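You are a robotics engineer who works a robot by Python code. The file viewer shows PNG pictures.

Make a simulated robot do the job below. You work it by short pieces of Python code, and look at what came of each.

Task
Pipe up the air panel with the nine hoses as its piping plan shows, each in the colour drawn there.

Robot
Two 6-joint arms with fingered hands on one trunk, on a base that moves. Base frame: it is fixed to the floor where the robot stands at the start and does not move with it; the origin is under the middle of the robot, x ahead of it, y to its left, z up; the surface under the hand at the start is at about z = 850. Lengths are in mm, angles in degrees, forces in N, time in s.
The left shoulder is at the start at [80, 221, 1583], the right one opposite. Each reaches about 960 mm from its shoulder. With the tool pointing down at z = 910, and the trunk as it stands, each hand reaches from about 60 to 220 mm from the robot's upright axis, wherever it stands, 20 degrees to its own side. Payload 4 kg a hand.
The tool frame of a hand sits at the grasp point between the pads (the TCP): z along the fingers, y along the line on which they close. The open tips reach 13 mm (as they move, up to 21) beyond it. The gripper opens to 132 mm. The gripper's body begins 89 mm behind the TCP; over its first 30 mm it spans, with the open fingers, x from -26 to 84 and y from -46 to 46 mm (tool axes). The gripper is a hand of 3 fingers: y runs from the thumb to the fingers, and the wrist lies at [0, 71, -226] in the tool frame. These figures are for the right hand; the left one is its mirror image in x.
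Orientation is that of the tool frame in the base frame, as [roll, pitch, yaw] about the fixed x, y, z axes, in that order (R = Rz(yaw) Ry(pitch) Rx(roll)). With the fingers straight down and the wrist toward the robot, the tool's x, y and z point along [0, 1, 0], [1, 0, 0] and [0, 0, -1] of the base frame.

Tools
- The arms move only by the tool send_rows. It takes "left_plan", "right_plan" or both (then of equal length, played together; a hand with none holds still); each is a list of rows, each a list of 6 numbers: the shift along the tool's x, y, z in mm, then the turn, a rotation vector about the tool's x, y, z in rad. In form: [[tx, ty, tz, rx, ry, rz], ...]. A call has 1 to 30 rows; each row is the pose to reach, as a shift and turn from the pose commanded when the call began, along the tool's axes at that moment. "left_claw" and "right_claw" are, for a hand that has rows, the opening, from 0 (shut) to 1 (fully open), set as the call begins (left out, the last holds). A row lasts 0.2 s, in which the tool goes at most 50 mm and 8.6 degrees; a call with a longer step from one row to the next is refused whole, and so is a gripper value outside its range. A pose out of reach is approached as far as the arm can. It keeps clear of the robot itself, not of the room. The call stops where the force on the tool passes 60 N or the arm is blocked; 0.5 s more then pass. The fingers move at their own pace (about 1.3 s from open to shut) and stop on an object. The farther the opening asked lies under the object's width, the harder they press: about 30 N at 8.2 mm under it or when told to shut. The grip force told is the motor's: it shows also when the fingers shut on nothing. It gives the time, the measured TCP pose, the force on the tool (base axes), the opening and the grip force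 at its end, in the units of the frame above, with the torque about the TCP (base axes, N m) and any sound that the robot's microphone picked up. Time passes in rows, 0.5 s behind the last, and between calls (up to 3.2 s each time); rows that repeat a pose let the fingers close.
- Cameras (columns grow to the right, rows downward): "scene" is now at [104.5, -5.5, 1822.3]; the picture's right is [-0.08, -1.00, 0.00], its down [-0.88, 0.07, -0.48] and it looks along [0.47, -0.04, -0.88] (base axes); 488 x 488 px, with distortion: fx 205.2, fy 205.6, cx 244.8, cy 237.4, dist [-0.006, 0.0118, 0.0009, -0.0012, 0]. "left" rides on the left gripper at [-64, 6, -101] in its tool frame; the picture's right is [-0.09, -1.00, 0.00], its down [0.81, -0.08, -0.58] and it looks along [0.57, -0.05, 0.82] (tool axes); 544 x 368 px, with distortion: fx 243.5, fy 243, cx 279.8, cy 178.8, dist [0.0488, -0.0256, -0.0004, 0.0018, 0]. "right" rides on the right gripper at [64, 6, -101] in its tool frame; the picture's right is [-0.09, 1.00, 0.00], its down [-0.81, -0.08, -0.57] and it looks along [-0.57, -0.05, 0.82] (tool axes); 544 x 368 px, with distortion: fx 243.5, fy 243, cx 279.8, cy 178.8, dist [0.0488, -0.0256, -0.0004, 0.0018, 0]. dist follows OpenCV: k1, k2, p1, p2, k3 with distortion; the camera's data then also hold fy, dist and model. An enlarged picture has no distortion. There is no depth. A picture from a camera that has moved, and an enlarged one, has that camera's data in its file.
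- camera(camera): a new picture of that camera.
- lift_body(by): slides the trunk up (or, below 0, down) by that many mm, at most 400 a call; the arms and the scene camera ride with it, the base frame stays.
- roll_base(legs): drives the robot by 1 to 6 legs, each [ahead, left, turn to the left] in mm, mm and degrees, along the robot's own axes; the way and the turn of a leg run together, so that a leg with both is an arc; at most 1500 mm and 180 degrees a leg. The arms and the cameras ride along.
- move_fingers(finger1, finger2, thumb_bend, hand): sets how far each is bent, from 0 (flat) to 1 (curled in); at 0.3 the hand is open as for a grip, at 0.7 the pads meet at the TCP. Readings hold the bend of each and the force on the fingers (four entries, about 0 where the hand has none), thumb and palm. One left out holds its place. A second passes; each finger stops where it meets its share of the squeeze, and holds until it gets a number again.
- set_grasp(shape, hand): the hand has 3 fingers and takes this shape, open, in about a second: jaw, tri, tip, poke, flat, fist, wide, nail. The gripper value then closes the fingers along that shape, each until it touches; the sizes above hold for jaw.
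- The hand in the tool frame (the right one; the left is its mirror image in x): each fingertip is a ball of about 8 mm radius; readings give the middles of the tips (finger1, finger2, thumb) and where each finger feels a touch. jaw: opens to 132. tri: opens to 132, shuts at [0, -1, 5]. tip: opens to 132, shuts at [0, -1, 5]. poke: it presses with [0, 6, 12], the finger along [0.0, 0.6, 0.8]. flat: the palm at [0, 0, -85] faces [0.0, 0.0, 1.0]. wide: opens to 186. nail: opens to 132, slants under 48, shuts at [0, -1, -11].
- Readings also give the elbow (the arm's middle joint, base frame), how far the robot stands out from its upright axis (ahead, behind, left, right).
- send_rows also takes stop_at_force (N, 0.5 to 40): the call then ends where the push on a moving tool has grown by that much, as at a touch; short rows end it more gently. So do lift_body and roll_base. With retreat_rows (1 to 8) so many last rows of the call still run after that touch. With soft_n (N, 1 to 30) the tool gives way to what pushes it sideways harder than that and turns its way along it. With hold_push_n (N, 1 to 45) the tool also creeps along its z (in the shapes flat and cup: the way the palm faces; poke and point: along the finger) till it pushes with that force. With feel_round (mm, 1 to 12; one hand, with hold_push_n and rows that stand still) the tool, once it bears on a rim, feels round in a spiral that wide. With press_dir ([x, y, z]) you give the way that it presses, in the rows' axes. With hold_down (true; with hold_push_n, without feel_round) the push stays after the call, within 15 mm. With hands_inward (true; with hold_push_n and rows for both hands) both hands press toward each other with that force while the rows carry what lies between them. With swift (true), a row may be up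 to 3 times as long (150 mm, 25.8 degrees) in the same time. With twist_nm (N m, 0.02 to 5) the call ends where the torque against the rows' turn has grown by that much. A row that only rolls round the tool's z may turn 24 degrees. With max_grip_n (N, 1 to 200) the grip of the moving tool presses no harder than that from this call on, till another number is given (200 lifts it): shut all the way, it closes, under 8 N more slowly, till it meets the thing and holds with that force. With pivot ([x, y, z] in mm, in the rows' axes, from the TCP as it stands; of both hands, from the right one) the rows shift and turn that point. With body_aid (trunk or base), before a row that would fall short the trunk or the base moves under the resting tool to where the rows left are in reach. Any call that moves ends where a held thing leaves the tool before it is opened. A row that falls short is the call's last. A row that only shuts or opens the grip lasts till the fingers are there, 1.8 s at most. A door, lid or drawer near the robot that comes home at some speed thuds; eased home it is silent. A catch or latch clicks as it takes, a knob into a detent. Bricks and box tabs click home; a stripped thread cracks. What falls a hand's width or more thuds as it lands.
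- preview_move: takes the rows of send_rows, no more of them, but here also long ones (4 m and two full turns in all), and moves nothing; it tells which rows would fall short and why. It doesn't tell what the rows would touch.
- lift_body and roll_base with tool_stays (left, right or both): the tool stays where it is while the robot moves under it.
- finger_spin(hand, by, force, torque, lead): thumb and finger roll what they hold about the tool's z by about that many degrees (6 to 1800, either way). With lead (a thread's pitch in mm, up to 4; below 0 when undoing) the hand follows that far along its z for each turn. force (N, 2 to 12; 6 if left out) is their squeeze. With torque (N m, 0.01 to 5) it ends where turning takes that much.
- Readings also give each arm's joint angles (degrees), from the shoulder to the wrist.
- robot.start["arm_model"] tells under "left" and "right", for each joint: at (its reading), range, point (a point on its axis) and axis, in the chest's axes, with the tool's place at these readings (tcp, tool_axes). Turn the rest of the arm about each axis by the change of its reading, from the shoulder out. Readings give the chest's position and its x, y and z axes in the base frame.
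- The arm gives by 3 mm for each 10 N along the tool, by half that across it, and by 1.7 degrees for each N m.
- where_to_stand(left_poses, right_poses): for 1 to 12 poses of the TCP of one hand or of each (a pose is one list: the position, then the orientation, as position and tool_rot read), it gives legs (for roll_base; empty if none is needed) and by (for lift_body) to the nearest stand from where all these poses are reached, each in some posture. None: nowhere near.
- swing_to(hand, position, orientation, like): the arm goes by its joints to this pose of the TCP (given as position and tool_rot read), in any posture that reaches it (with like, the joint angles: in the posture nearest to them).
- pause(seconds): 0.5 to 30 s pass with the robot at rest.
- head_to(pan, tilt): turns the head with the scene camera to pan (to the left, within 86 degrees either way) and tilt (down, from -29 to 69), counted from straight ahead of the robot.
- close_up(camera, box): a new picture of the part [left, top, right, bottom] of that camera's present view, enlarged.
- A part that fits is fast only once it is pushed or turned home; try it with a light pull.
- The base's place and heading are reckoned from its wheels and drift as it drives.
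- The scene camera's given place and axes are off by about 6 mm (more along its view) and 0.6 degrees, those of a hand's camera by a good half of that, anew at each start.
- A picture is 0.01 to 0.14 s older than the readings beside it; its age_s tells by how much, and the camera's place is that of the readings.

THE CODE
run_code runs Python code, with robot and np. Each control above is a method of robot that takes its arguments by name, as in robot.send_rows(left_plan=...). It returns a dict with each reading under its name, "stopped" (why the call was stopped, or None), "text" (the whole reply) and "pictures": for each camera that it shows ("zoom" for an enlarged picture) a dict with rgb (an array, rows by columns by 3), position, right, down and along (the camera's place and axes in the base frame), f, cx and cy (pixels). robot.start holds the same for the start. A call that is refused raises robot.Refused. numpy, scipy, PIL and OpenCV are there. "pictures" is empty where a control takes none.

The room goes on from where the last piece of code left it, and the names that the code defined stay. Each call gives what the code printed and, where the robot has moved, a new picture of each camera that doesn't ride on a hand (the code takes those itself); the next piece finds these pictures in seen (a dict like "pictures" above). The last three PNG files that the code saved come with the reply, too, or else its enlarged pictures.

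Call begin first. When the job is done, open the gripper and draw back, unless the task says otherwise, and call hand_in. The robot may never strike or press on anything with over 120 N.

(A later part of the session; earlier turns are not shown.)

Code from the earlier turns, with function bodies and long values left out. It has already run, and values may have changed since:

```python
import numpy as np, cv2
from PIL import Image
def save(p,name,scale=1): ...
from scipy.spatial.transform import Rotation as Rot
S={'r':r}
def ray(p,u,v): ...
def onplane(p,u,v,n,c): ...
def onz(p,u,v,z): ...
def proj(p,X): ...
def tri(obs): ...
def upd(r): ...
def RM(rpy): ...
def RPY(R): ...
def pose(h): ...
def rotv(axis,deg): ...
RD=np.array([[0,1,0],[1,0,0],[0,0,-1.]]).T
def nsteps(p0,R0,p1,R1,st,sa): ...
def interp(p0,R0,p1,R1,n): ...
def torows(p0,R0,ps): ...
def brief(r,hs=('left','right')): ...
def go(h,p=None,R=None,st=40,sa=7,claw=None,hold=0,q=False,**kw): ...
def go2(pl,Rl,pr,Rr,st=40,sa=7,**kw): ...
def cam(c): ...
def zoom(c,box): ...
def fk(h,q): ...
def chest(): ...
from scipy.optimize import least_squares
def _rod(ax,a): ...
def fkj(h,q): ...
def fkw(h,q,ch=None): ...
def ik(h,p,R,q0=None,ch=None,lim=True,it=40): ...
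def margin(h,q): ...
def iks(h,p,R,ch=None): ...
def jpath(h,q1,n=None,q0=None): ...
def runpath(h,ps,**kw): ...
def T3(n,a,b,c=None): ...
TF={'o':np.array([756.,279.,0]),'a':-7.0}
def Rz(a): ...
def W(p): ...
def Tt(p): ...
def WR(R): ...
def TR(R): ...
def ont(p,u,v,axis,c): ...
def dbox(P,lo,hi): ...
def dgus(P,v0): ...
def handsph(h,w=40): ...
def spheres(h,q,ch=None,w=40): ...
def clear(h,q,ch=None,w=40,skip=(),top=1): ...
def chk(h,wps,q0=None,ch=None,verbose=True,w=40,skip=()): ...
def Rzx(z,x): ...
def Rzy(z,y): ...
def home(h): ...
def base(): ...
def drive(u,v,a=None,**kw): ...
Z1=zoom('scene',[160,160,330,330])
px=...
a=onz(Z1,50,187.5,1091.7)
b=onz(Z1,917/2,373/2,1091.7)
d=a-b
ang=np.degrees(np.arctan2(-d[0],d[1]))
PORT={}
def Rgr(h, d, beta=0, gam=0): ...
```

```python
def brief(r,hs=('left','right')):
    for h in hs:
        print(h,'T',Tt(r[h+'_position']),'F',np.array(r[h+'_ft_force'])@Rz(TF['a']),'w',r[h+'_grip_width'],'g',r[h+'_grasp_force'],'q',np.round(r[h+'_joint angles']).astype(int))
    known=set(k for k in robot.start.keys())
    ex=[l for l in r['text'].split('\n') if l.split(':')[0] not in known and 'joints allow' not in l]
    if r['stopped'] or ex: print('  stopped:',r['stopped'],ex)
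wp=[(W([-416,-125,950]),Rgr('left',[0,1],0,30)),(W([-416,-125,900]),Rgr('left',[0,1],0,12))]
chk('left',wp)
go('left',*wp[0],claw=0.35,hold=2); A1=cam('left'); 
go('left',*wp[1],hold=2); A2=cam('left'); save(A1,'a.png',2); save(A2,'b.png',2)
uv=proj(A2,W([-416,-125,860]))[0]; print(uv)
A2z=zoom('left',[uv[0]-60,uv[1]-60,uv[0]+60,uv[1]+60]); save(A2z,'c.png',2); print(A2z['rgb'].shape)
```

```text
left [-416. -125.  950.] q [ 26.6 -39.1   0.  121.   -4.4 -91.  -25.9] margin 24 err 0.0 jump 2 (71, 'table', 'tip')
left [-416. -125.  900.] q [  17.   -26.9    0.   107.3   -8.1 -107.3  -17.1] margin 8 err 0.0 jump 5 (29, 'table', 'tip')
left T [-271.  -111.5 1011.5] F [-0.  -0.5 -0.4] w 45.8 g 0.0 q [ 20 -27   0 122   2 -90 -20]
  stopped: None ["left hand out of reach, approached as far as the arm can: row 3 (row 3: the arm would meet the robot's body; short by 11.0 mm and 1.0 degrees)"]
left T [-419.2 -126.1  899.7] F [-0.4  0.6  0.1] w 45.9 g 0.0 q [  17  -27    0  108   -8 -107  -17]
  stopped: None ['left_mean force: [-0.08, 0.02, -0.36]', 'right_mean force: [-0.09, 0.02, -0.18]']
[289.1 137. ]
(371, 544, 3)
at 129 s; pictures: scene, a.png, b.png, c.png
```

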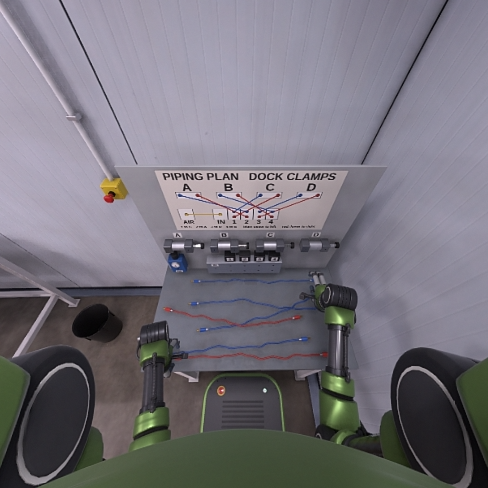

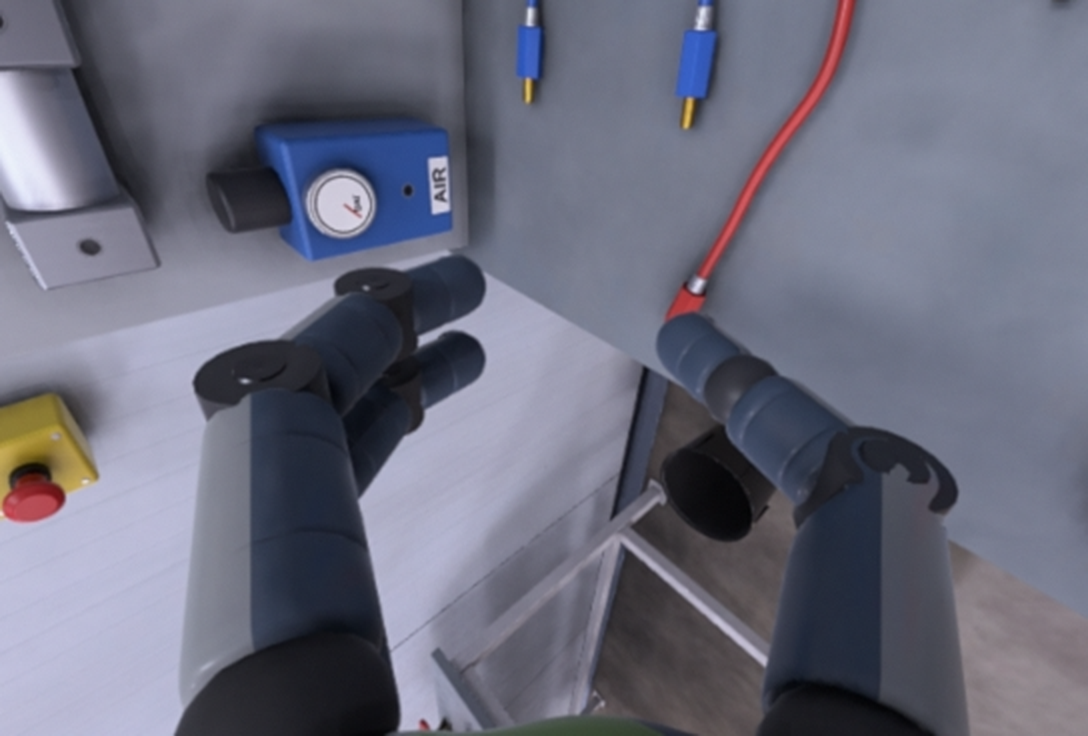

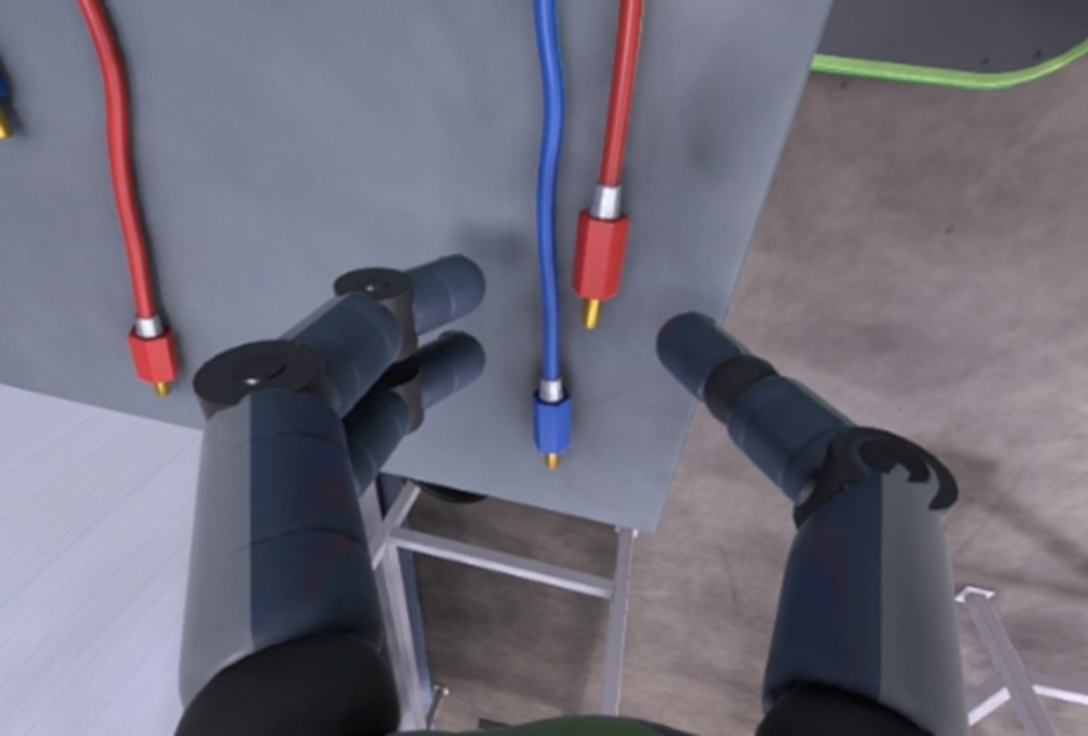

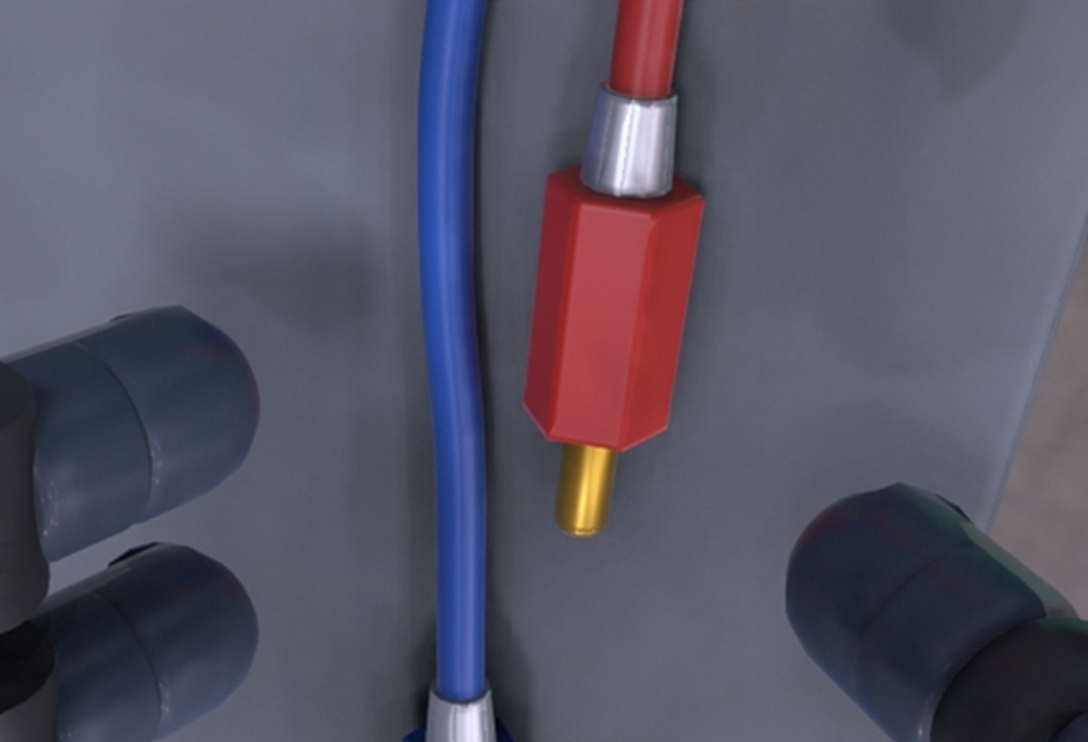

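```python
def go(h,p=None,R=None,st=40,sa=7,claw=None,hold=0,q=False,**kw):
    p0,R0=pose(h); p=p0 if p is None else np.array(p,float); R=R0 if R is None else R
    n=nsteps(p0,R0,p,R,st,sa); ps=interp(p0,R0,p,R,n)+[(p,R)]*hold
    while ps:
        ch,ps=ps[:30],ps[30:]
        a={h+'_plan':torows(p0,R0,ch)}
        if claw is not None: a[h+'_claw']=claw
        r=upd(robot.send_rows(**a,**kw))
        if 'out of reach' in r['text']:
            brief(r,(h,)); raise RuntimeError('out of reach')
        if r['stopped']: break
        p0,R0=ch[-1]
    if not q or r['stopped']: brief(r,(h,))
    return r
def zoomat(c,X,half=50,p=None):
    p=p or cam(c); uv=proj(p,X)[0]; H,Wd=p['rgb'].shape[:2]
    hw=half*Wd/H; u=np.clip(uv[0],hw,Wd-hw); v=np.clip(uv[1],half,H-half)
    return zoom(c,[u-hw,v-half,u+hw,v+half])
for n,(u,v) in dict(a=(581,200),b=(655,214),c=(622,449),d=(548,439)).items(): print(n,Tt(onz(A2z,u/2,v/2,864)))
go('left',W([-416,-190,900]),Rgr('left',[0,1],10,12),hold=2)
A3z=zoomat('left',W([-420,-128,858]),40); save(A3z,'a.png',2)
go('left',W([-370,-110,900]),Rgr('left',[0,1],0,12),hold=2)
A4z=zoomat('left',W([-420,-128,858]),45); save(A4z,'b.png',2)
```

```text
a [-417.8 -144.2  864. ]
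b [-424.7 -144.   864. ]
c [-425.2 -119.8  864. ]
d [-417.6 -119.4  864. ]
left T [-413.7 -189.8  901.6] F [-0.5 -0.1  1.1] w 45.9 g 0.1 q [ -14  -27    0  107   -2 -109   17]
  stopped: None ['left_mean force: [-0.58, -0.73, -0.17]', 'right_mean force: [-0.17, 0.17, -0.13]']
left T [-370.9 -109.1  896.7] F [-0.3 -0.4 -0.4] w 45.9 g 0.0 q [  18  -20    0  102   -8 -109  -18]
  stopped: None ['left_mean force: [-0.12, 0.95, -0.5]', 'right_mean force: [0.16, -0.22, -0.22]']
at 132 s; pictures: scene, a.png, b.png
```

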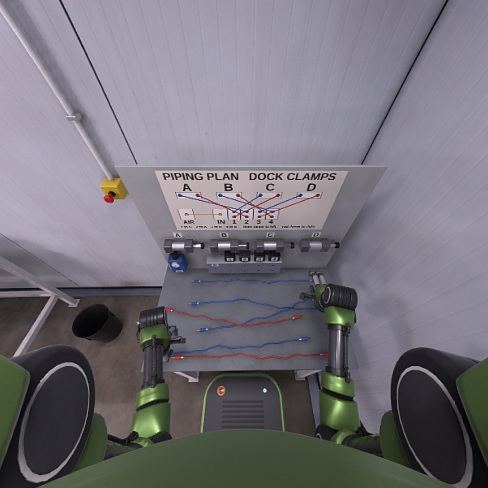

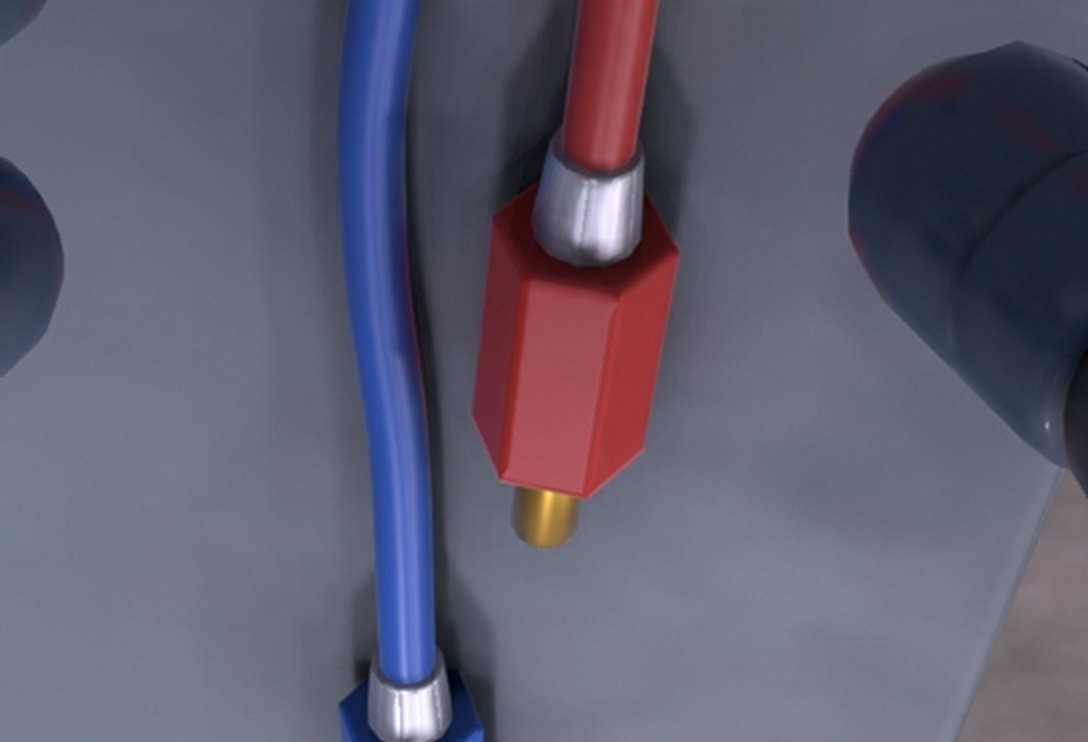

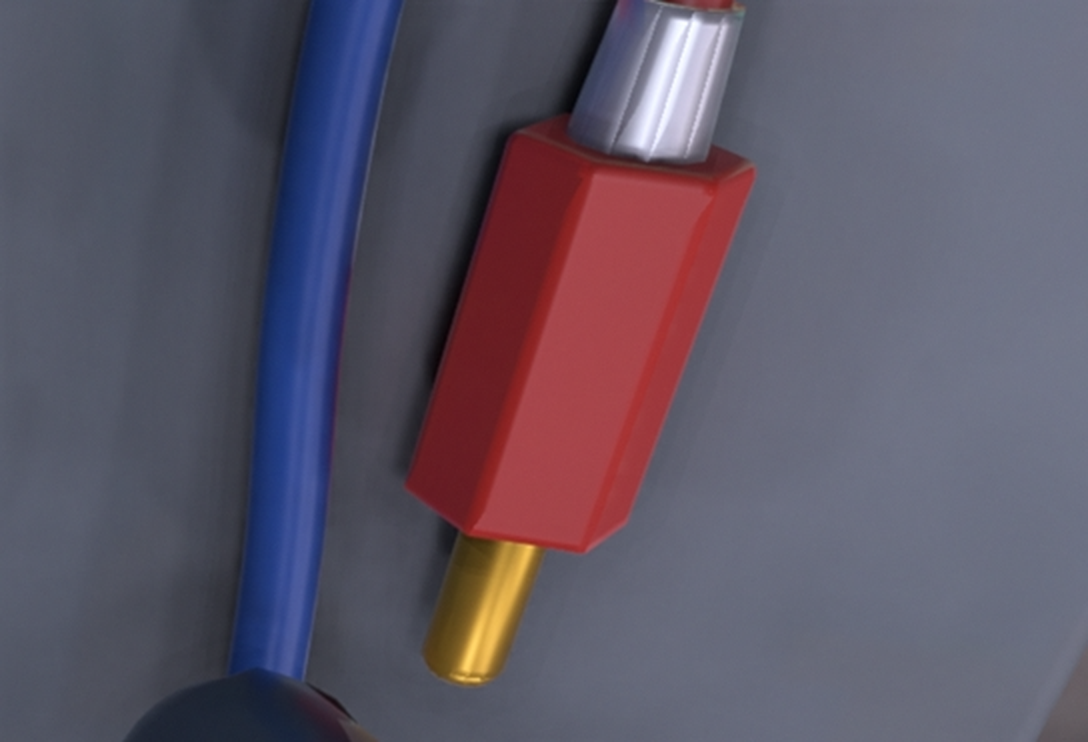

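```python
np.set_printoptions(precision=2)
pts=dict(a=[(581,200),(525,280),(592,165)],b=[(655,214),(617,294),(713,182)],c=[(622,449),(588,498),(585,551)],d=[(548,439),(498,479),(470,532)],
 sl_r=[(548,175),(494,216),(513,134)],sr_r=[(704,195),(679,249),(755,166)],sr_f=[(668,428),(644,450),(628,522)],sl_f=[(524,404),(473,412),(405,486)],tip=[(582,516),(545,522),(461,660)],fer=[(638,88),(601,148),(686,-5)])
Q={}
for n,o in pts.items():
    X,e=tri([(p,u/2,v/2) for p,(u,v) in zip((A2z,A3z,A4z),o)]); Q[n]=Tt(X); print(n,Q[n],e)
print('pin dia',np.linalg.norm(onz(A2z,557/2,500/2,858)-onz(A2z,611/2,506/2,858)),'hose',np.linalg.norm(onz(A2z,613/2,50/2,858)-onz(A2z,677/2,56/2,858)),'fer',np.linalg.norm(onz(A2z,582/2,170/2,858)-onz(A2z,674/2,182/2,858)),np.linalg.norm(onz(A2z,600/2,88/2,858)-onz(A2z,677/2,97/2,858)))
np.set_printoptions(precision=1)
```

```text
a [-417.46 -142.86  862.04] [0.59, 0.18, 0.44]
b [-424.71 -142.74  861.58] [0.43, 0.15, 0.35]
c [-425.27 -117.93  861.97] [0.71, 0.26, 0.56]
d [-417.47 -117.73  861.92] [0.49, 0.06, 0.43]
sl_r [-413.45 -142.49  855.25] [0.55, 0.19, 0.44]
sr_r [-428.69 -142.77  855.02] [0.69, 0.26, 0.55]
sr_f [-429.27 -117.77  855.08] [0.66, 0.19, 0.54]
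sl_f [-413.67 -117.4   854.6 ] [0.57, 0.11, 0.49]
tip [-421.58 -104.92  854.94] [0.87, 0.29, 0.67]
fer [-421.03 -151.97  855.2 ] [0.55, 0.37, 0.37]
pin dia 5.884322517109118 hose 5.798833041487343 fer 8.767299797255067 7.09889771550043
at 132 s; pictures: none, as the robot has not moved
```

```python
go('left',W([-300,-150,1000]),Rgr('left',[0,1],0,40),claw=0.1)
cp=cam('scene')['position']; tp=W([-180,-330,1330]); yv=(cp-tp)/np.linalg.norm(cp-tp)
Rv=Rzy(np.cross(WR(np.eye(3))[:,1],yv),yv); print(TR(Rv))
chk('left',[(tp,Rv)])
```

```text
left T [-300.5 -153.9 1001.2] F [0.4 0.3 0.6] w 13.1 g 0.0 q [  9 -30   0 123   0 -94  -8]
[[-0.1 -0.6  0.8]
 [ 1.  -0.1 -0. ]
 [ 0.1  0.8  0.6]]
left [-180. -330. 1330.] q [-40.3 -21.6   0.  123.5 -73.9 -47.2  65.1] margin 13 err 0.0 jump 6 (136, 'table', 'tip')
at 133 s; pictures: scene
```

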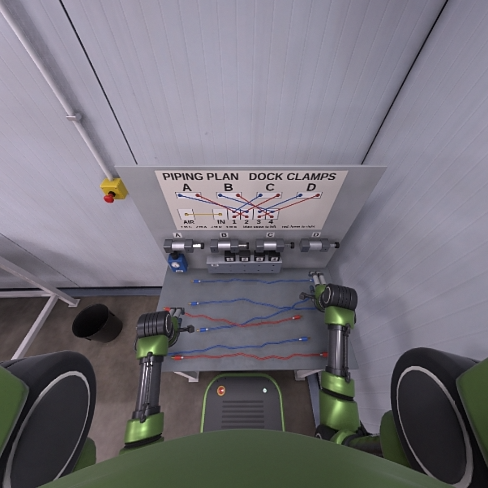

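```python
tp=W([-130,-230,1330]); yv=(cp-tp)/np.linalg.norm(cp-tp)
Rv=Rzy(np.cross(WR(np.eye(3))[:,1],yv),yv)
chk('left',[(tp,Rv)])
go('left',W([-200,-170,1100]),rotv(WR(np.eye(3))[:,1],-75)@WR(RD)); go('left',tp,Rv,hold=1)
p_,R_=pose('left'); Zh=zoomat('scene',p_+R_@[0,0,-70],41)
def draw(p,name,pts=(),lines=(),scale=2,gain=1.0):
    im=cv2.resize(np.clip(np.asarray(p['rgb'])*gain,0,255).astype(np.uint8),None,fx=scale,fy=scale,interpolation=cv2.INTER_CUBIC)
    for L in lines:
        uv=(proj(p,L)+.5)*scale-.5; cv2.polylines(im,[np.round(uv*16).astype(np.int32)],False,(0,255,0),1,cv2.LINE_AA,4)
    for X in pts:
        uv=(proj(p,X)[0]+.5)*scale-.5; cv2.drawMarker(im,tuple(int(round(a)) for a in uv),(255,255,0),cv2.MARKER_CROSS,9,1)
    Image.fromarray(im).save(name)
L=[p_+np.array([[x,30,z] for z in(13,-140)])@R_.T for x in(-28,0,28)]+[p_+np.array([[x,30,z] for x in(-35,35)])@R_.T for z in(0,-40,-80,-120)]
draw(Zh,'a.png',lines=L)
```

```text
left [-130. -230. 1330.] q [-15.1 -20.6   0.  120.3 -71.9 -26.3  58.4] margin 14 err 0.0 jump 8 (101, 'panel', 'tip')
left T [-198.3 -167.9 1098.6] F [0.2 0.2 0.6] w 13.0 g 0.1 q [  5 -31   0 125   3 -60  -5]
left T [-130.8 -228.9 1332.3] F [0.1 0.8 0.5] w 13.0 g 0.0 q [-16 -21   0 121 -73 -26  59]
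at 137 s; pictures: scene, a.png
```

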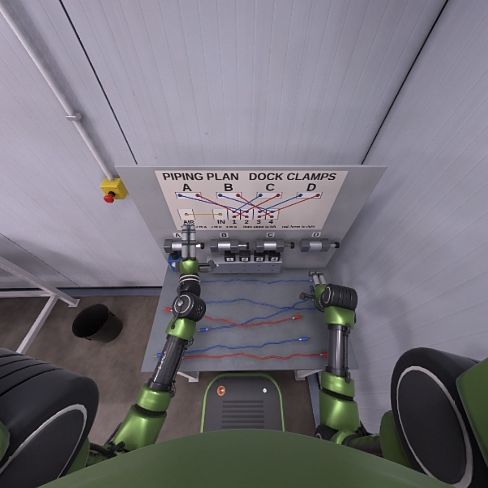

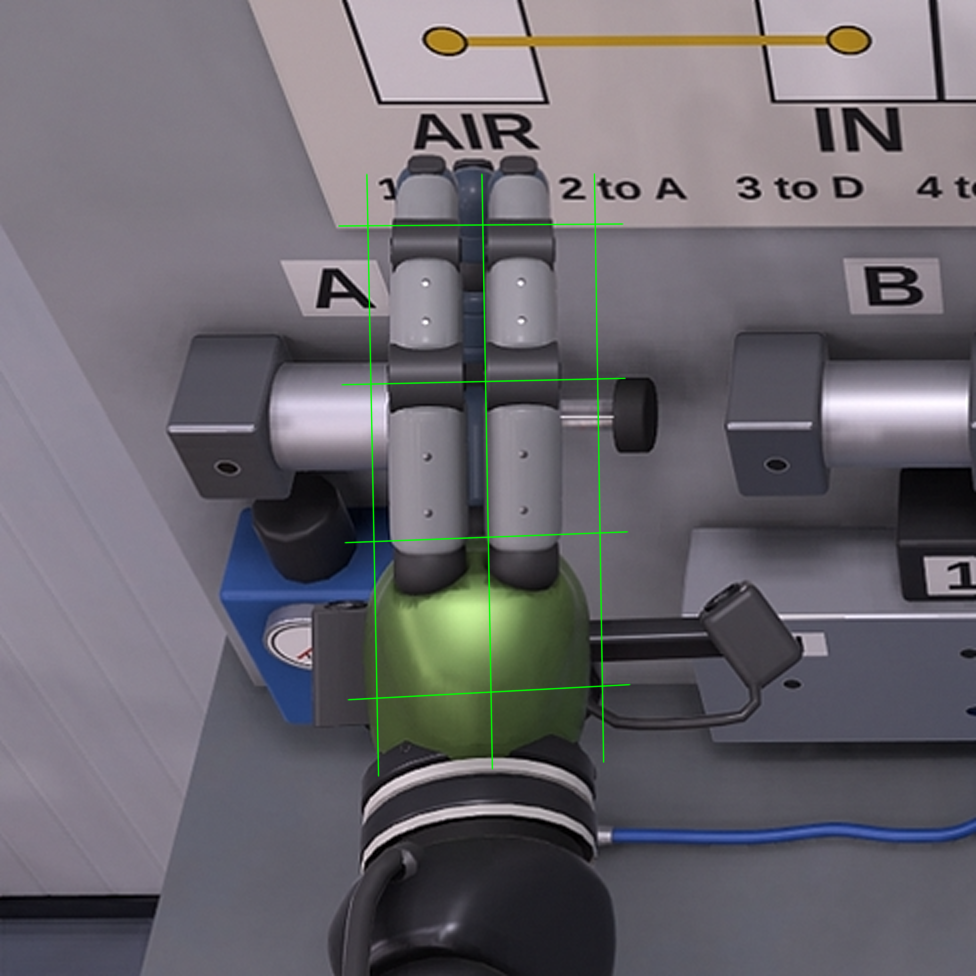

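```python
from scipy import ndimage as ndi
def patch(p,C,half=12,res=0.25):
    n=int(2*half/res)+1; g=np.linspace(-half,half,n); V,Z=np.meshgrid(-g,-g)
    X=W(np.stack([np.full(V.size,C[0]),C[1]+V.ravel(),C[2]+Z.ravel()],1))
    if ((X-p['position'])@p['along']).min()<20: return None
    uv=proj(p,X); H,Wd=p['rgb'].shape[:2]
    if uv.min()<0 or uv[:,0].max()>Wd-1 or uv[:,1].max()>H-1: return None
    return cv2.remap(np.asarray(p['rgb']),uv[:,0].reshape(n,n).astype(np.float32),uv[:,1].reshape(n,n).astype(np.float32),cv2.INTER_LINEAR)
def find_hole(p,C,half=13,res=0.25,search=7):
    P=patch(p,C,half,res)
    if P is None: return None
    g=P.astype(float).max(2); n=g.shape[0]
    k=int(6.5/res); yy,xx=np.mgrid[-k:k+1,-k:k+1]*res; rr=np.hypot(xx,yy)
    T=np.clip((rr-2.2)/1.4,0,1).astype(np.float32)
    m=cv2.matchTemplate(g.astype(np.float32),T,cv2.TM_CCOEFF_NORMED)
    c=(m.shape[0]-1)/2; Y,X=np.mgrid[:m.shape[0],:m.shape[1]]; m2=np.where(np.hypot(X-c,Y-c)*res<=search,m,-1)
    i,j=np.unravel_index(m2.argmax(),m.shape); sc=m[i,j]
    if not(0<i<m.shape[0]-1 and 0<j<m.shape[1]-1): return None
    dj=.5*(m[i,j-1]-m[i,j+1])/(m[i,j-1]-2*sc+m[i,j+1]-1e-9); di=.5*(m[i-1,j]-m[i+1,j])/(m[i-1,j]-2*sc+m[i+1,j]-1e-9)
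    X=np.array([C[0],C[1]-(j+dj-c)*res,C[2]-(i+di-c)*res])
    return X,float(sc),proj(p,W(X))[0],P
def Rins(h,beta=10,roll=0):
    s=1 if h=='left' else -1
    z=np.array([np.sin(np.radians(beta)),0,-np.cos(np.radians(beta))])
    return WR(rotv([1,0,0],roll)@Rzx(z,[s,0,0]))
def Rf(g,yaw=0,roll=0): return WR(Rz(yaw)@rotv([0,1,0],-g)@RD@rotv([0,0,1],roll))
CAL=[]
def snap(h):
    p=cam(h); p['tool']=pose(h); p['hand']=h; p['T']=dict(TF); return p
views={}
for h,s,v0 in(('left',1,-410),('right',-1,-410)):
    V=[(W([-150,v0+s*230,1050]),Rf(80,-s*35)),(W([-130,v0+s*130,1000]),Rf(70,-s*60)),(W([-110,v0+s*120,980]),Rins(h,20)),(W([-110,v0+s*40,960]),Rins(h,10)),(W([-130,v0+s*200,1090]),Rins(h,30)),
       (W([-120,v0+s*290,1080]),Rins(h,25,s*25)),(W([-130,v0+s*260,1010]),Rf(85,0)),(W([-130,v0+s*150,1030]),Rf(80,0,-s*40)),(W([-180,v0+s*280,1060]),Rf(55,0))]
    views[h]=V; chk(h,V,w=130)
```

```text
left [-150. -180. 1050.] q [ 25.4 -13.6   0.  101.7  36.3 -69.8 -67.3] margin 26 err 0.1 jump 23 (67, 'cyl', 'tip')
left [-130. -280. 1000.] q [ 10.6  -1.6   0.   87.5  28.9 -76.8 -74.6] margin 38 err 0.0 jump 3 (53, 'cyl', 'tip')
left [-110. -290.  980.] q [-23.9   8.4   0.   83.9 -43.9 -93.2 -60.7] margin 22 err 0.0 jump 5 (43, 'mani', 'tip')
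left [-110. -370.  960.] q [-30.4  20.6   0.   65.3 -38.9 -99.3 -57.5] margin 16 err 0.0 jump 6 (43, 'mani', 'tip')
left [-130. -210. 1090.] q [-15.7  -2.6   0.  112.4 -46.4 -92.8 -72.5] margin 15 err 0.0 jump 7 (45, 'mani', 'tip')
left [-120. -120. 1080.] q [-13.1  -0.2   0.  101.3 -68.1 -87.8 -78.8] margin 23 err 0.0 jump 4 (57, 'cyl', 'tip')
left [-130. -150. 1010.] q [  8.1 -19.1   0.   96.   10.1 -32.7 -14. ] margin 27 err 0.0 jump 4 (37, 'cyl', 'tip')
left [-130. -260. 1030.] q [ -7.3 -19.3   0.  100.   32.8 -36.2  10.8] margin 46 err 0.0 jump 3 (63, 'cyl', 'tip')
left [-180. -130. 1060.] q [ 11.7 -17.6   0.  119.7   2.9 -87.6 -11. ] margin 27 err 0.0 jump 6 (64, 'cyl', 'tip')
right [-150. -640. 1050.] q [ 26.9 -12.2   0.  100.5  36.8 -71.4 -69.1] margin 28 err 0.0 jump 7 (70, 'wallR', 'wrist')
right [-130. -540. 1000.] q [ 11.9  -0.7   0.   86.5  29.1 -77.7 -76.5] margin 37 err 0.0 jump 3 (53, 'cyl', 'tip')
right [-110. -530.  980.] q [-22.7   7.9   0.   84.5 -43.9 -91.9 -62.1] margin 23 err 0.0 jump 5 (43, 'mani', 'tip')
right [-110. -450.  960.] q [-29.5  19.8   0.   66.5 -39.2 -98.6 -59. ] margin 16 err 0.0 jump 5 (43, 'mani', 'tip')
right [-130. -610. 1090.] q [-14.1  -2.7   0.  112.5 -45.6 -91.1 -74. ] margin 16 err 0.0 jump 7 (45, 'mani', 'tip')
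right [-120. -700. 1080.] q [-11.6  -0.3   0.  101.4 -67.6 -85.8 -79.6] margin 24 err 0.0 jump 4 (57, 'cyl', 'tip')
right [-130. -670. 1010.] q [ 10.6 -18.4   0.   95.4  14.1 -33.6 -19.7] margin 29 err 0.0 jump 4 (37, 'cyl', 'tip')
right [-130. -560. 1030.] q [ -4.6 -19.1   0.   99.9  35.9 -38.2   6.2] margin 47 err 0.0 jump 3 (63, 'cyl', 'tip')
right [-180. -690. 1060.] q [ 13.8 -16.6   0.  119.    3.6 -87.9 -13.9] margin 27 err 0.0 jump 6 (64, 'cyl', 'tip')
at 137 s; pictures: none, as the robot has not moved
```

```python
PARK={'left':lambda:(W([-200,-130,1080]),Rf(55)),'right':lambda:(W([-200,-680,1080]),Rf(55))}
def survey(h):
    out=[]
    for i,(p,R) in enumerate(views[h]):
        go(h,p,R,claw=0.75,hold=4,q=True); out.append(snap(h))
    return out
go('left',W([-200,-170,1150]),Rf(75),q=True)
CL=survey('left')
def montage(ims,cols,name,scale=1):
    ims=[np.asarray(i) for i in ims]
    while len(ims)%cols: ims.append(np.zeros_like(ims[0]))
    M=np.vstack([np.hstack(ims[i:i+cols]) for i in range(0,len(ims),cols)])
    if scale!=1: M=cv2.resize(M,None,fx=scale,fy=scale,interpolation=cv2.INTER_AREA if scale<1 else cv2.INTER_CUBIC)
    Image.fromarray(M.astype(np.uint8)).save(name)
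def detect(ps):
    obs=[];ims=[]
    for i,p in enumerate(ps):
        im=np.array(p['rgb']).copy(); s=''
        for n,C in PORT.items():
            f=find_hole(p,C,half=17,search=10)
            if f and f[1]>0.72:
                obs.append((p,n,f[2],f[1])); cv2.circle(im,tuple(int(round(a)) for a in f[2]),8,(255,255,0),1); s+=' %s(%.1f,%.1f;%.2f)'%(n,*(f[0]-C)[1:],f[1])
        print(i,s); ims.append(im)
    return obs,ims
OL,ims=detect(CL); montage(ims,3,'a.png',.8)
```

```text
0  A1(-6.5,-4.6;0.91) A2(-3.8,-4.2;0.92) B1(-1.6,-3.9;0.97) AIR(-7.6,-2.6;0.95) IN(-2.5,-1.1;0.96)
1  C1(1.6,-6.2;0.96) IN(-5.1,-3.0;0.96) U1(-1.5,-4.6;0.94) U2(1.1,-4.1;0.92) U3(4.1,-3.5;0.93) L1(-2.7,-2.5;0.94) L2(0.5,-1.8;0.93) L3(3.9,-1.1;0.92)
2  IN(-4.4,0.7;0.96) U1(-0.0,-1.2;0.96) L1(-1.3,1.5;0.98) L3(6.9,3.1;0.95)
3  U1(-2.7,-3.4;0.94) U2(-0.0,-2.8;0.96) L1(-3.9,-1.0;0.97) L2(-0.7,-0.4;0.96) L4(5.8,1.1;0.95)
4  A2(-3.1,-1.8;0.97) B1(-0.2,-1.1;0.98) AIR(-8.3,1.6;0.94) IN(-1.7,3.5;0.96) U1(1.9,2.1;0.94) U2(4.3,2.8;0.95) L1(0.8,4.1;0.95) L2(3.7,5.0;0.93) L3(6.9,5.6;0.93)
5  A1(-3.8,-0.9;0.97) A2(-0.3,-0.3;0.96) AIR(-5.2,4.0;0.95) IN(2.6,5.9;0.96)
6  A2(0.5,-5.2;0.87) AIR(-3.9,-4.7;0.95)
7  IN(-6.9,-3.6;0.94) U1(-4.1,-4.6;0.94) L1(-5.3,-2.9;0.95) L2(-2.8,-1.8;0.93)
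8  A2(0.4,-6.6;0.96) AIR(-2.7,-6.2;0.93)
at 162 s; pictures: scene, a.png
```

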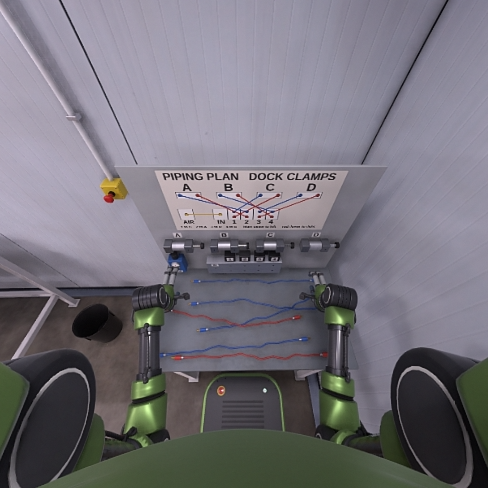

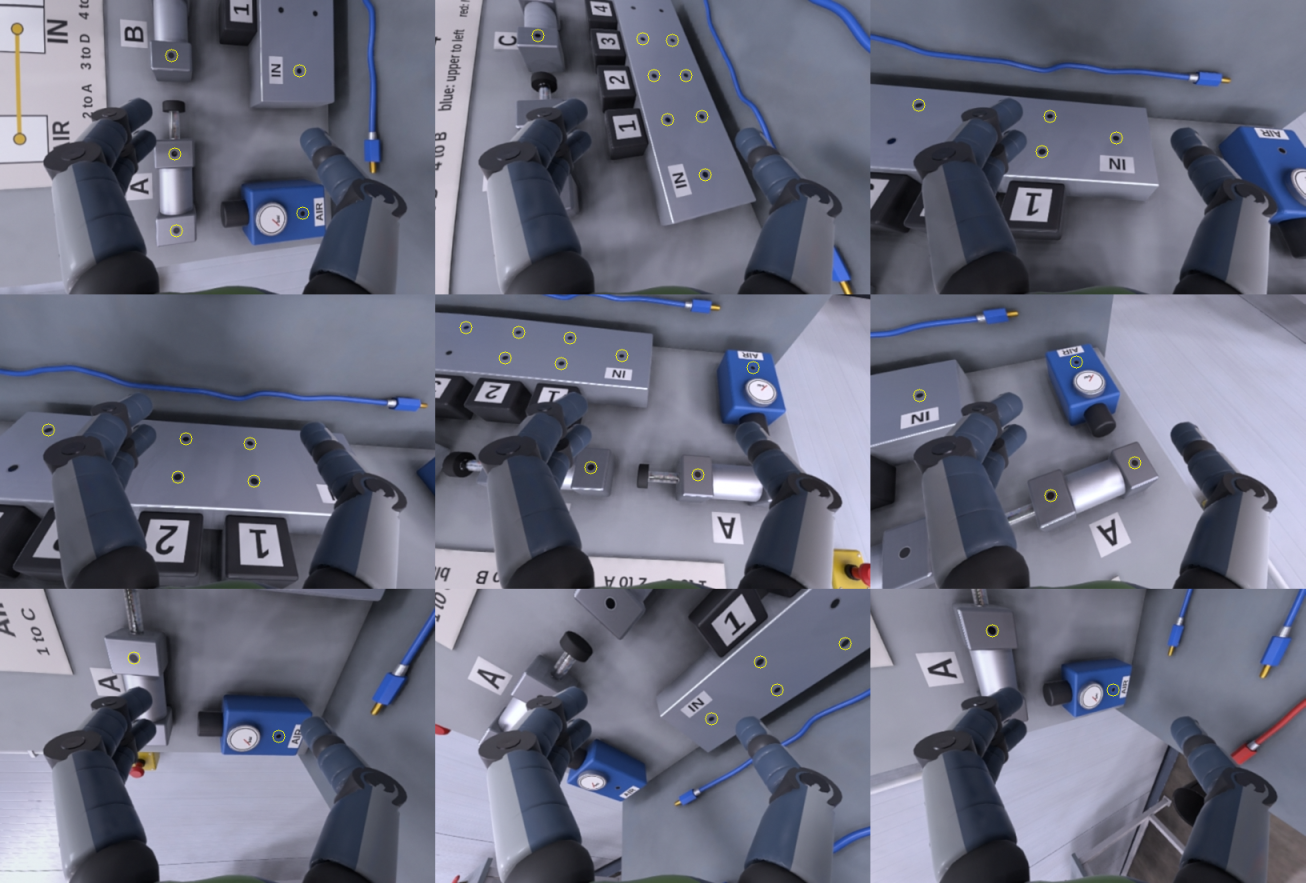

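```python
CR=survey('right')
OR_,ims=detect(CR)
for p in(CL[0],CL[3],CR[0],CR[3]):
    tp,tR=p['tool']; print(tR.T@(p['position']-tp),np.round(tR.T@np.array([p['right'],p['down'],p['along']]).T,3).tolist())
def corr(p,c):
    # c: shift (camera axes) and rotation
    Rc=np.array([p['right'],p['down'],p['along']]).T; q=dict(p); q['position']=np.array(p['position'])+Rc@c[:3]
    R2=Rc@Rot.from_rotvec(np.radians(c[3:6])).as_matrix(); q['right'],q['down'],q['along']=R2.T; return q
names=list(PORT)
def bundle(obs):
    def res(x,full=False):
        P=x[:54].reshape(18,3); c={'left':x[54:60],'right':x[60:66]}; out=[]
        for p,n,uv,sc in obs:
            X=W(P[names.index(n)]); q=corr(p,c[p['hand']]); out.append((proj(q,X)[0]-uv)*np.linalg.norm(X-q['position'])/243)
        if full: return np.array(out)
        return np.r_[np.ravel(out)/0.5,(x[:54]-x0[:54])/15,x[54:57]/3,x[57:60]/.4,x[60:63]/3,x[63:66]/.4]
    x0=np.r_[np.array([PORT[n] for n in names]).ravel(),np.zeros(12)]
    s=least_squares(res,x0,loss='soft_l1'); return s.x,res(s.x,True)
xb,rb=bundle(OL+OR_); print('rms',rb.std(),np.abs(rb).max())
np.set_printoptions(precision=2)
for i,n in enumerate(names): print(n,xb[3*i:3*i+3],sum(o[1]==n for o in OL),sum(o[1]==n for o in OR_))
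print(xb[54:60],xb[60:66]); np.set_printoptions(precision=1)
```

```text
0  C2(-8.4,-2.4;0.98) D1(-4.9,-2.3;0.98) D2(-3.8,-3.6;0.96) U4(-9.4,1.6;0.92) L4(-9.9,3.7;0.90)
1  B2(-3.7,-3.6;0.88) U1(-7.9,-3.3;0.92) U2(-7.0,-2.8;0.92) U3(-5.8,-2.3;0.92) U4(-4.2,-1.5;0.94) L1(-8.6,-1.9;0.92) L2(-7.4,-1.1;0.92) L3(-5.6,-0.4;0.93) L4(-4.5,0.3;0.95)
2  U3(-7.7,-5.3;0.94) U4(-5.4,-4.8;0.93) L3(-7.7,-3.6;0.95) L4(-6.1,-2.9;0.96)
3  U3(-5.9,-8.0;0.93) L2(-8.6,-7.0;0.86) L3(-6.1,-6.3;0.95)
4  C2(-9.5,-4.9;0.93) D1(-6.5,-4.4;0.97) U4(-10.5,-1.1;0.90) L4(-10.9,0.5;0.87)
5  D1(-9.7,-4.7;0.91) D2(-10.3,-5.6;0.81)
6  D1(-8.6,-4.2;0.90) D2(-7.2,-5.6;0.95)
7  U3(-10.6,1.0;0.89) U4(-7.7,1.8;0.95) L3(-10.8,3.6;0.83) L4(-8.0,4.5;0.94)
8  D1(-9.9,-4.6;0.90)
[ -64.9    7.4 -101.7] [[-0.092, 0.814, 0.574], [-0.996, -0.074, -0.054], [-0.001, -0.577, 0.817]]
[ -64.3    4.7 -100.8] [[-0.092, 0.814, 0.573], [-0.996, -0.075, -0.053], [0.0, -0.576, 0.818]]
[ 63.4   6.6 -99.5] [[-0.093, -0.815, -0.572], [0.996, -0.076, -0.053], [-0.0, -0.574, 0.819]]
[ 63.3   3.9 -99.9] [[-0.092, -0.815, -0.572], [0.996, -0.076, -0.053], [-0.0, -0.574, 0.819]]
rms 0.5424720349907775 1.9972698275011438
A1 [ -49.68  -78.6  1091.87] 2 0
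A2 [ -45.09 -163.96 1090.49] 5 0
B1 [ -46.52 -275.4  1091.07] 2 0
B2 [ -40.73 -361.22 1091.93] 0 1
C1 [ -44.68 -471.96 1089.03] 1 0
C2 [ -42.98 -565.26 1090.86] 0 2
D1 [ -42.5  -677.12 1090.28] 0 5
D2 [ -41.57 -765.49 1089.93] 0 3
AIR [-44.75 -79.78 931.29] 5 0
IN [ -42.46 -265.13  930.14] 6 0
U1 [ -43.8  -339.73  954.88] 5 1
U2 [ -43.29 -409.3   954.33] 3 1
U3 [ -42.   -479.52  953.79] 1 4
U4 [ -41.96 -550.2   953.89] 0 5
L1 [ -43.83 -339.64  907.02] 5 1
L2 [ -43.2  -409.8   906.31] 4 2
L3 [ -42.4  -479.48  905.7 ] 3 4
L4 [ -41.17 -549.88  904.55] 1 5
[-3.76 -1.48 -6.88 -0.03  0.14  0.23] [-0.42  1.23 -9.17 -0.39 -0.01  0.21]
at 184 s; pictures: scene
```

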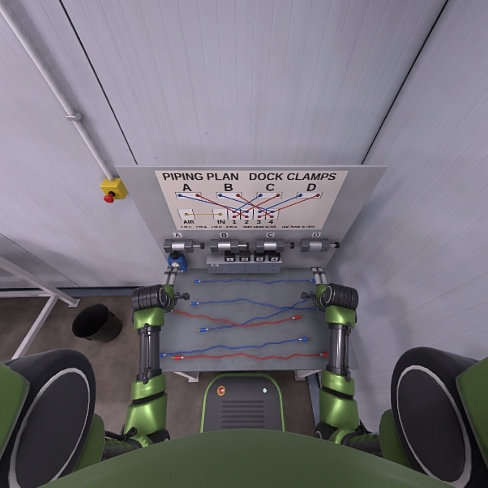

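```python
np.set_printoptions(precision=2)
MT={}
for h,ps in(('left',CL),('right',CR)):
    offs=np.array([p['tool'][1].T@(p['position']-p['tool'][0]) for p in ps]); Rs=Rot.from_matrix([p['tool'][1].T@np.array([p['right'],p['down'],p['along']]).T for p in ps])
    print(offs, np.degrees((Rs*Rs.mean().inv()).as_rotvec()).std(0)); MT[h]=(offs.mean(0),Rs.mean().as_matrix())
def fromtool(p):
    q=dict(p); tp,tR=p['tool']; o,R=MT[p['hand']]; q['position']=tp+tR@o; q['right'],q['down'],q['along']=(tR@R).T; return q
xb2,rb2=bundle([(fromtool(o[0]),)+o[1:] for o in OL+OR_]); print('rms',rb2.std(),xb2[54:])
np.set_printoptions(precision=1)
CC={'left':xb[54:60],'right':xb[60:66]}
ims=[]
for h in('left','right'):
    p=snap(h); tips=np.array(S['r'][h+'_fingertips']); X=p['tool'][0]+tips@p['tool'][1].T
    z=zoom(h,[130,90,420,220]); im=np.array(z['rgb']).copy(); im=cv2.resize(im,None,fx=2,fy=2,interpolation=cv2.INTER_CUBIC)
    for q,col in((z,(255,0,0)),(corr(z,CC[h]),(0,255,0))):
        for x in X:
            uv=proj(q,x)[0]*2; rr=8*q['f']/((x-q['position'])@q['along'])*2; cv2.circle(im,tuple(int(round(a)) for a in uv),int(rr),col,1)
    ims.append(im[150:550])
montage(ims,1,'a.png')
```

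```text
[[ -64.89    7.41 -101.7 ]
 [ -62.71    6.81 -101.95]
 [ -62.54    5.99 -101.02]
 [ -64.29    4.66 -100.79]
 [ -64.33    5.99 -101.7 ]
 [ -65.43    5.53 -101.41]
 [ -63.54    7.63 -101.42]
 [ -66.24    6.85 -100.32]
 [ -64.02    7.44 -100.03]] [0.06 0.04 0.05]
[[  63.42    6.64  -99.53]
 [  63.82    6.22 -100.69]
 [  63.77    7.65 -100.62]
 [  63.33    3.9   -99.89]
 [  63.53    4.07 -101.48]
 [  64.02    5.77 -102.7 ]
 [  64.02    6.71 -100.02]
 [  65.11    6.31 -101.12]
 [  64.67    6.35 -100.6 ]] [0.07 0.05 0.08]
rms 0.3773389839930945 [-2.34 -2.09 -8.21 -0.06 -0.13  0.22 -1.8   1.34 -7.98 -0.27  0.22  0.08]
at 184 s; pictures: a.png
```

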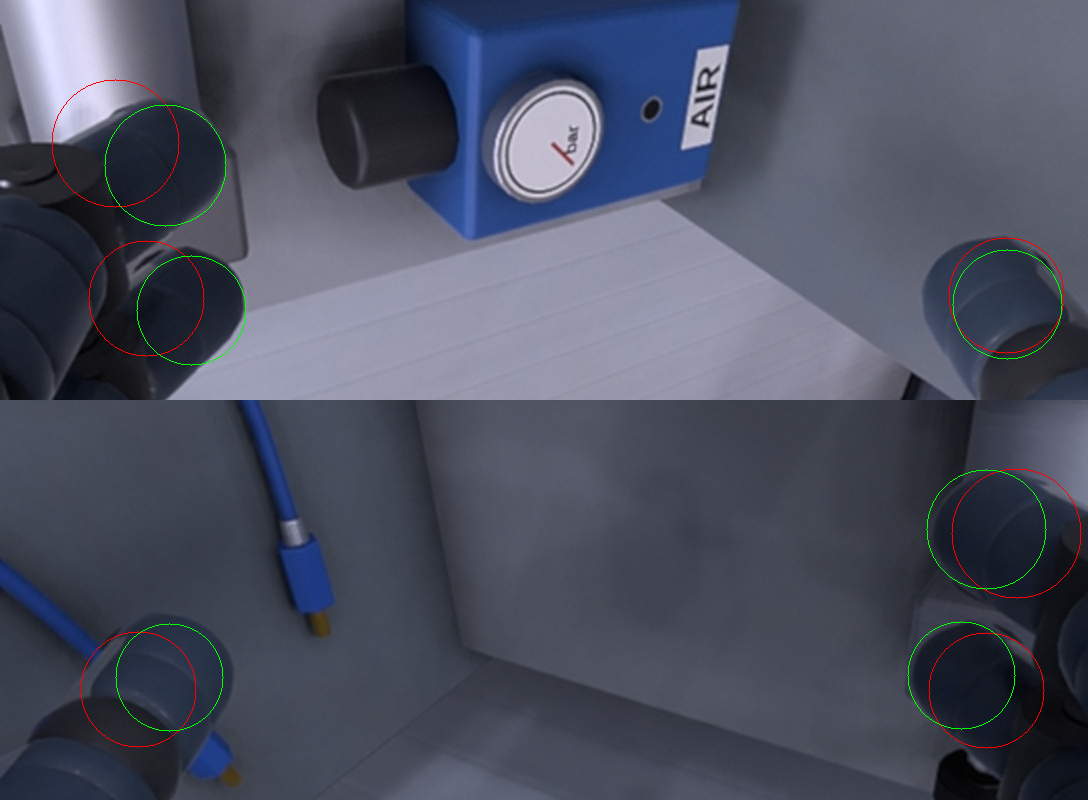

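```python
CC={'left':xb2[54:60],'right':xb2[60:66]}
def fixcam(p,h):
    p['tool']=pose(h); p['hand']=h; q=corr(fromtool(p),CC[h]); q['T']=dict(TF); return q
def snap(h): return fixcam(cam(h),h)
def zsnap(h,X,half=45):
    p=snap(h); z=zoomat(h,X,half,p); return fixcam(z,h)
P2=xb2[:54].reshape(18,3); np.set_printoptions(precision=2)
for n,x in zip(names,P2): print(n,x)
# regular layout fit
obsC=[(fromtool(o[0]),)+o[1:] for o in OL+OR_]
def layout(x):
    uc,um,ua,v0,dc,dp,zc,va,za,vi,zi,v1,dm,zu,zl=x; D={}
    for i,c in enumerate('ABCD'): D[c+'1']=np.array([uc,v0-i*dc,zc]); D[c+'2']=np.array([uc,v0-i*dc-dp,zc])
    D['AIR']=np.array([ua,va,za]); D['IN']=np.array([um,vi,zi])
    for i in range(4): D['U%d'%(i+1)]=np.array([um,v1-i*dm,zu]); D['L%d'%(i+1)]=np.array([um,v1-i*dm,zl])
    return D
def res(x):
    D=layout(x[:15]); Rr=Rot.from_euler('xyz',x[15:18],degrees=True).as_matrix(); c0=np.array([-44,-420,950]); out=[]
    for p,n,uv,sc in obsC:
        X=W(c0+Rr@(D[n]-c0)); q=corr(p,x[18:24] if p['hand']=='left' else x[24:30]); out.append((proj(q,X)[0]-uv)*np.linalg.norm(X-q['position'])/243)
    return np.r_[np.ravel(out)/.4,x[18:21]/5,x[21:24]/.4,x[24:27]/5,x[27:30]/.4]
s=least_squares(res,np.r_[-44,-44,-44,-77,200,88,1091,-79,931,-265,931,-340,70,954,906,0,0,0,xb2[54:]],loss='soft_l1'); print(s.x,res(s.x)[:-12].std()*.4)
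np.set_printoptions(precision=1)
```

```text
A1 [ -46.81  -77.48 1091.25]
A2 [ -43.29 -164.64 1090.11]
B1 [ -46.63 -275.89 1090.66]
B2 [ -40.78 -360.85 1090.43]
C1 [ -46.66 -473.54 1088.81]
C2 [ -42.69 -564.73 1089.46]
D1 [ -42.55 -677.2  1089.07]
D2 [ -42.92 -765.04 1088.78]
AIR [-43.76 -79.79 929.76]
IN [ -44.22 -265.23  930.09]
U1 [ -44.1  -340.32  953.78]
U2 [ -43.89 -410.49  953.71]
U3 [ -43.5  -480.57  953.47]
U4 [ -43.07 -550.58  953.52]
L1 [ -44.05 -340.22  905.73]
L2 [ -43.91 -410.15  905.78]
L3 [ -43.46 -480.5   905.36]
L4 [ -43.9  -550.68  906.37]
[ -43.81  -43.83  -42.59  -76.26  200.18   88.17 1089.87  -79.97  928.94 -265.3   929.89 -340.33   70.12  953.8   905.81    0.15   -0.04    0.23   -2.48   -1.96   -8.27
   -0.04   -0.1     0.18   -1.87    1.37   -8.24   -0.28    0.24    0.11] 0.4284094079307627
at 184 s; pictures: none, as the robot has not moved
```

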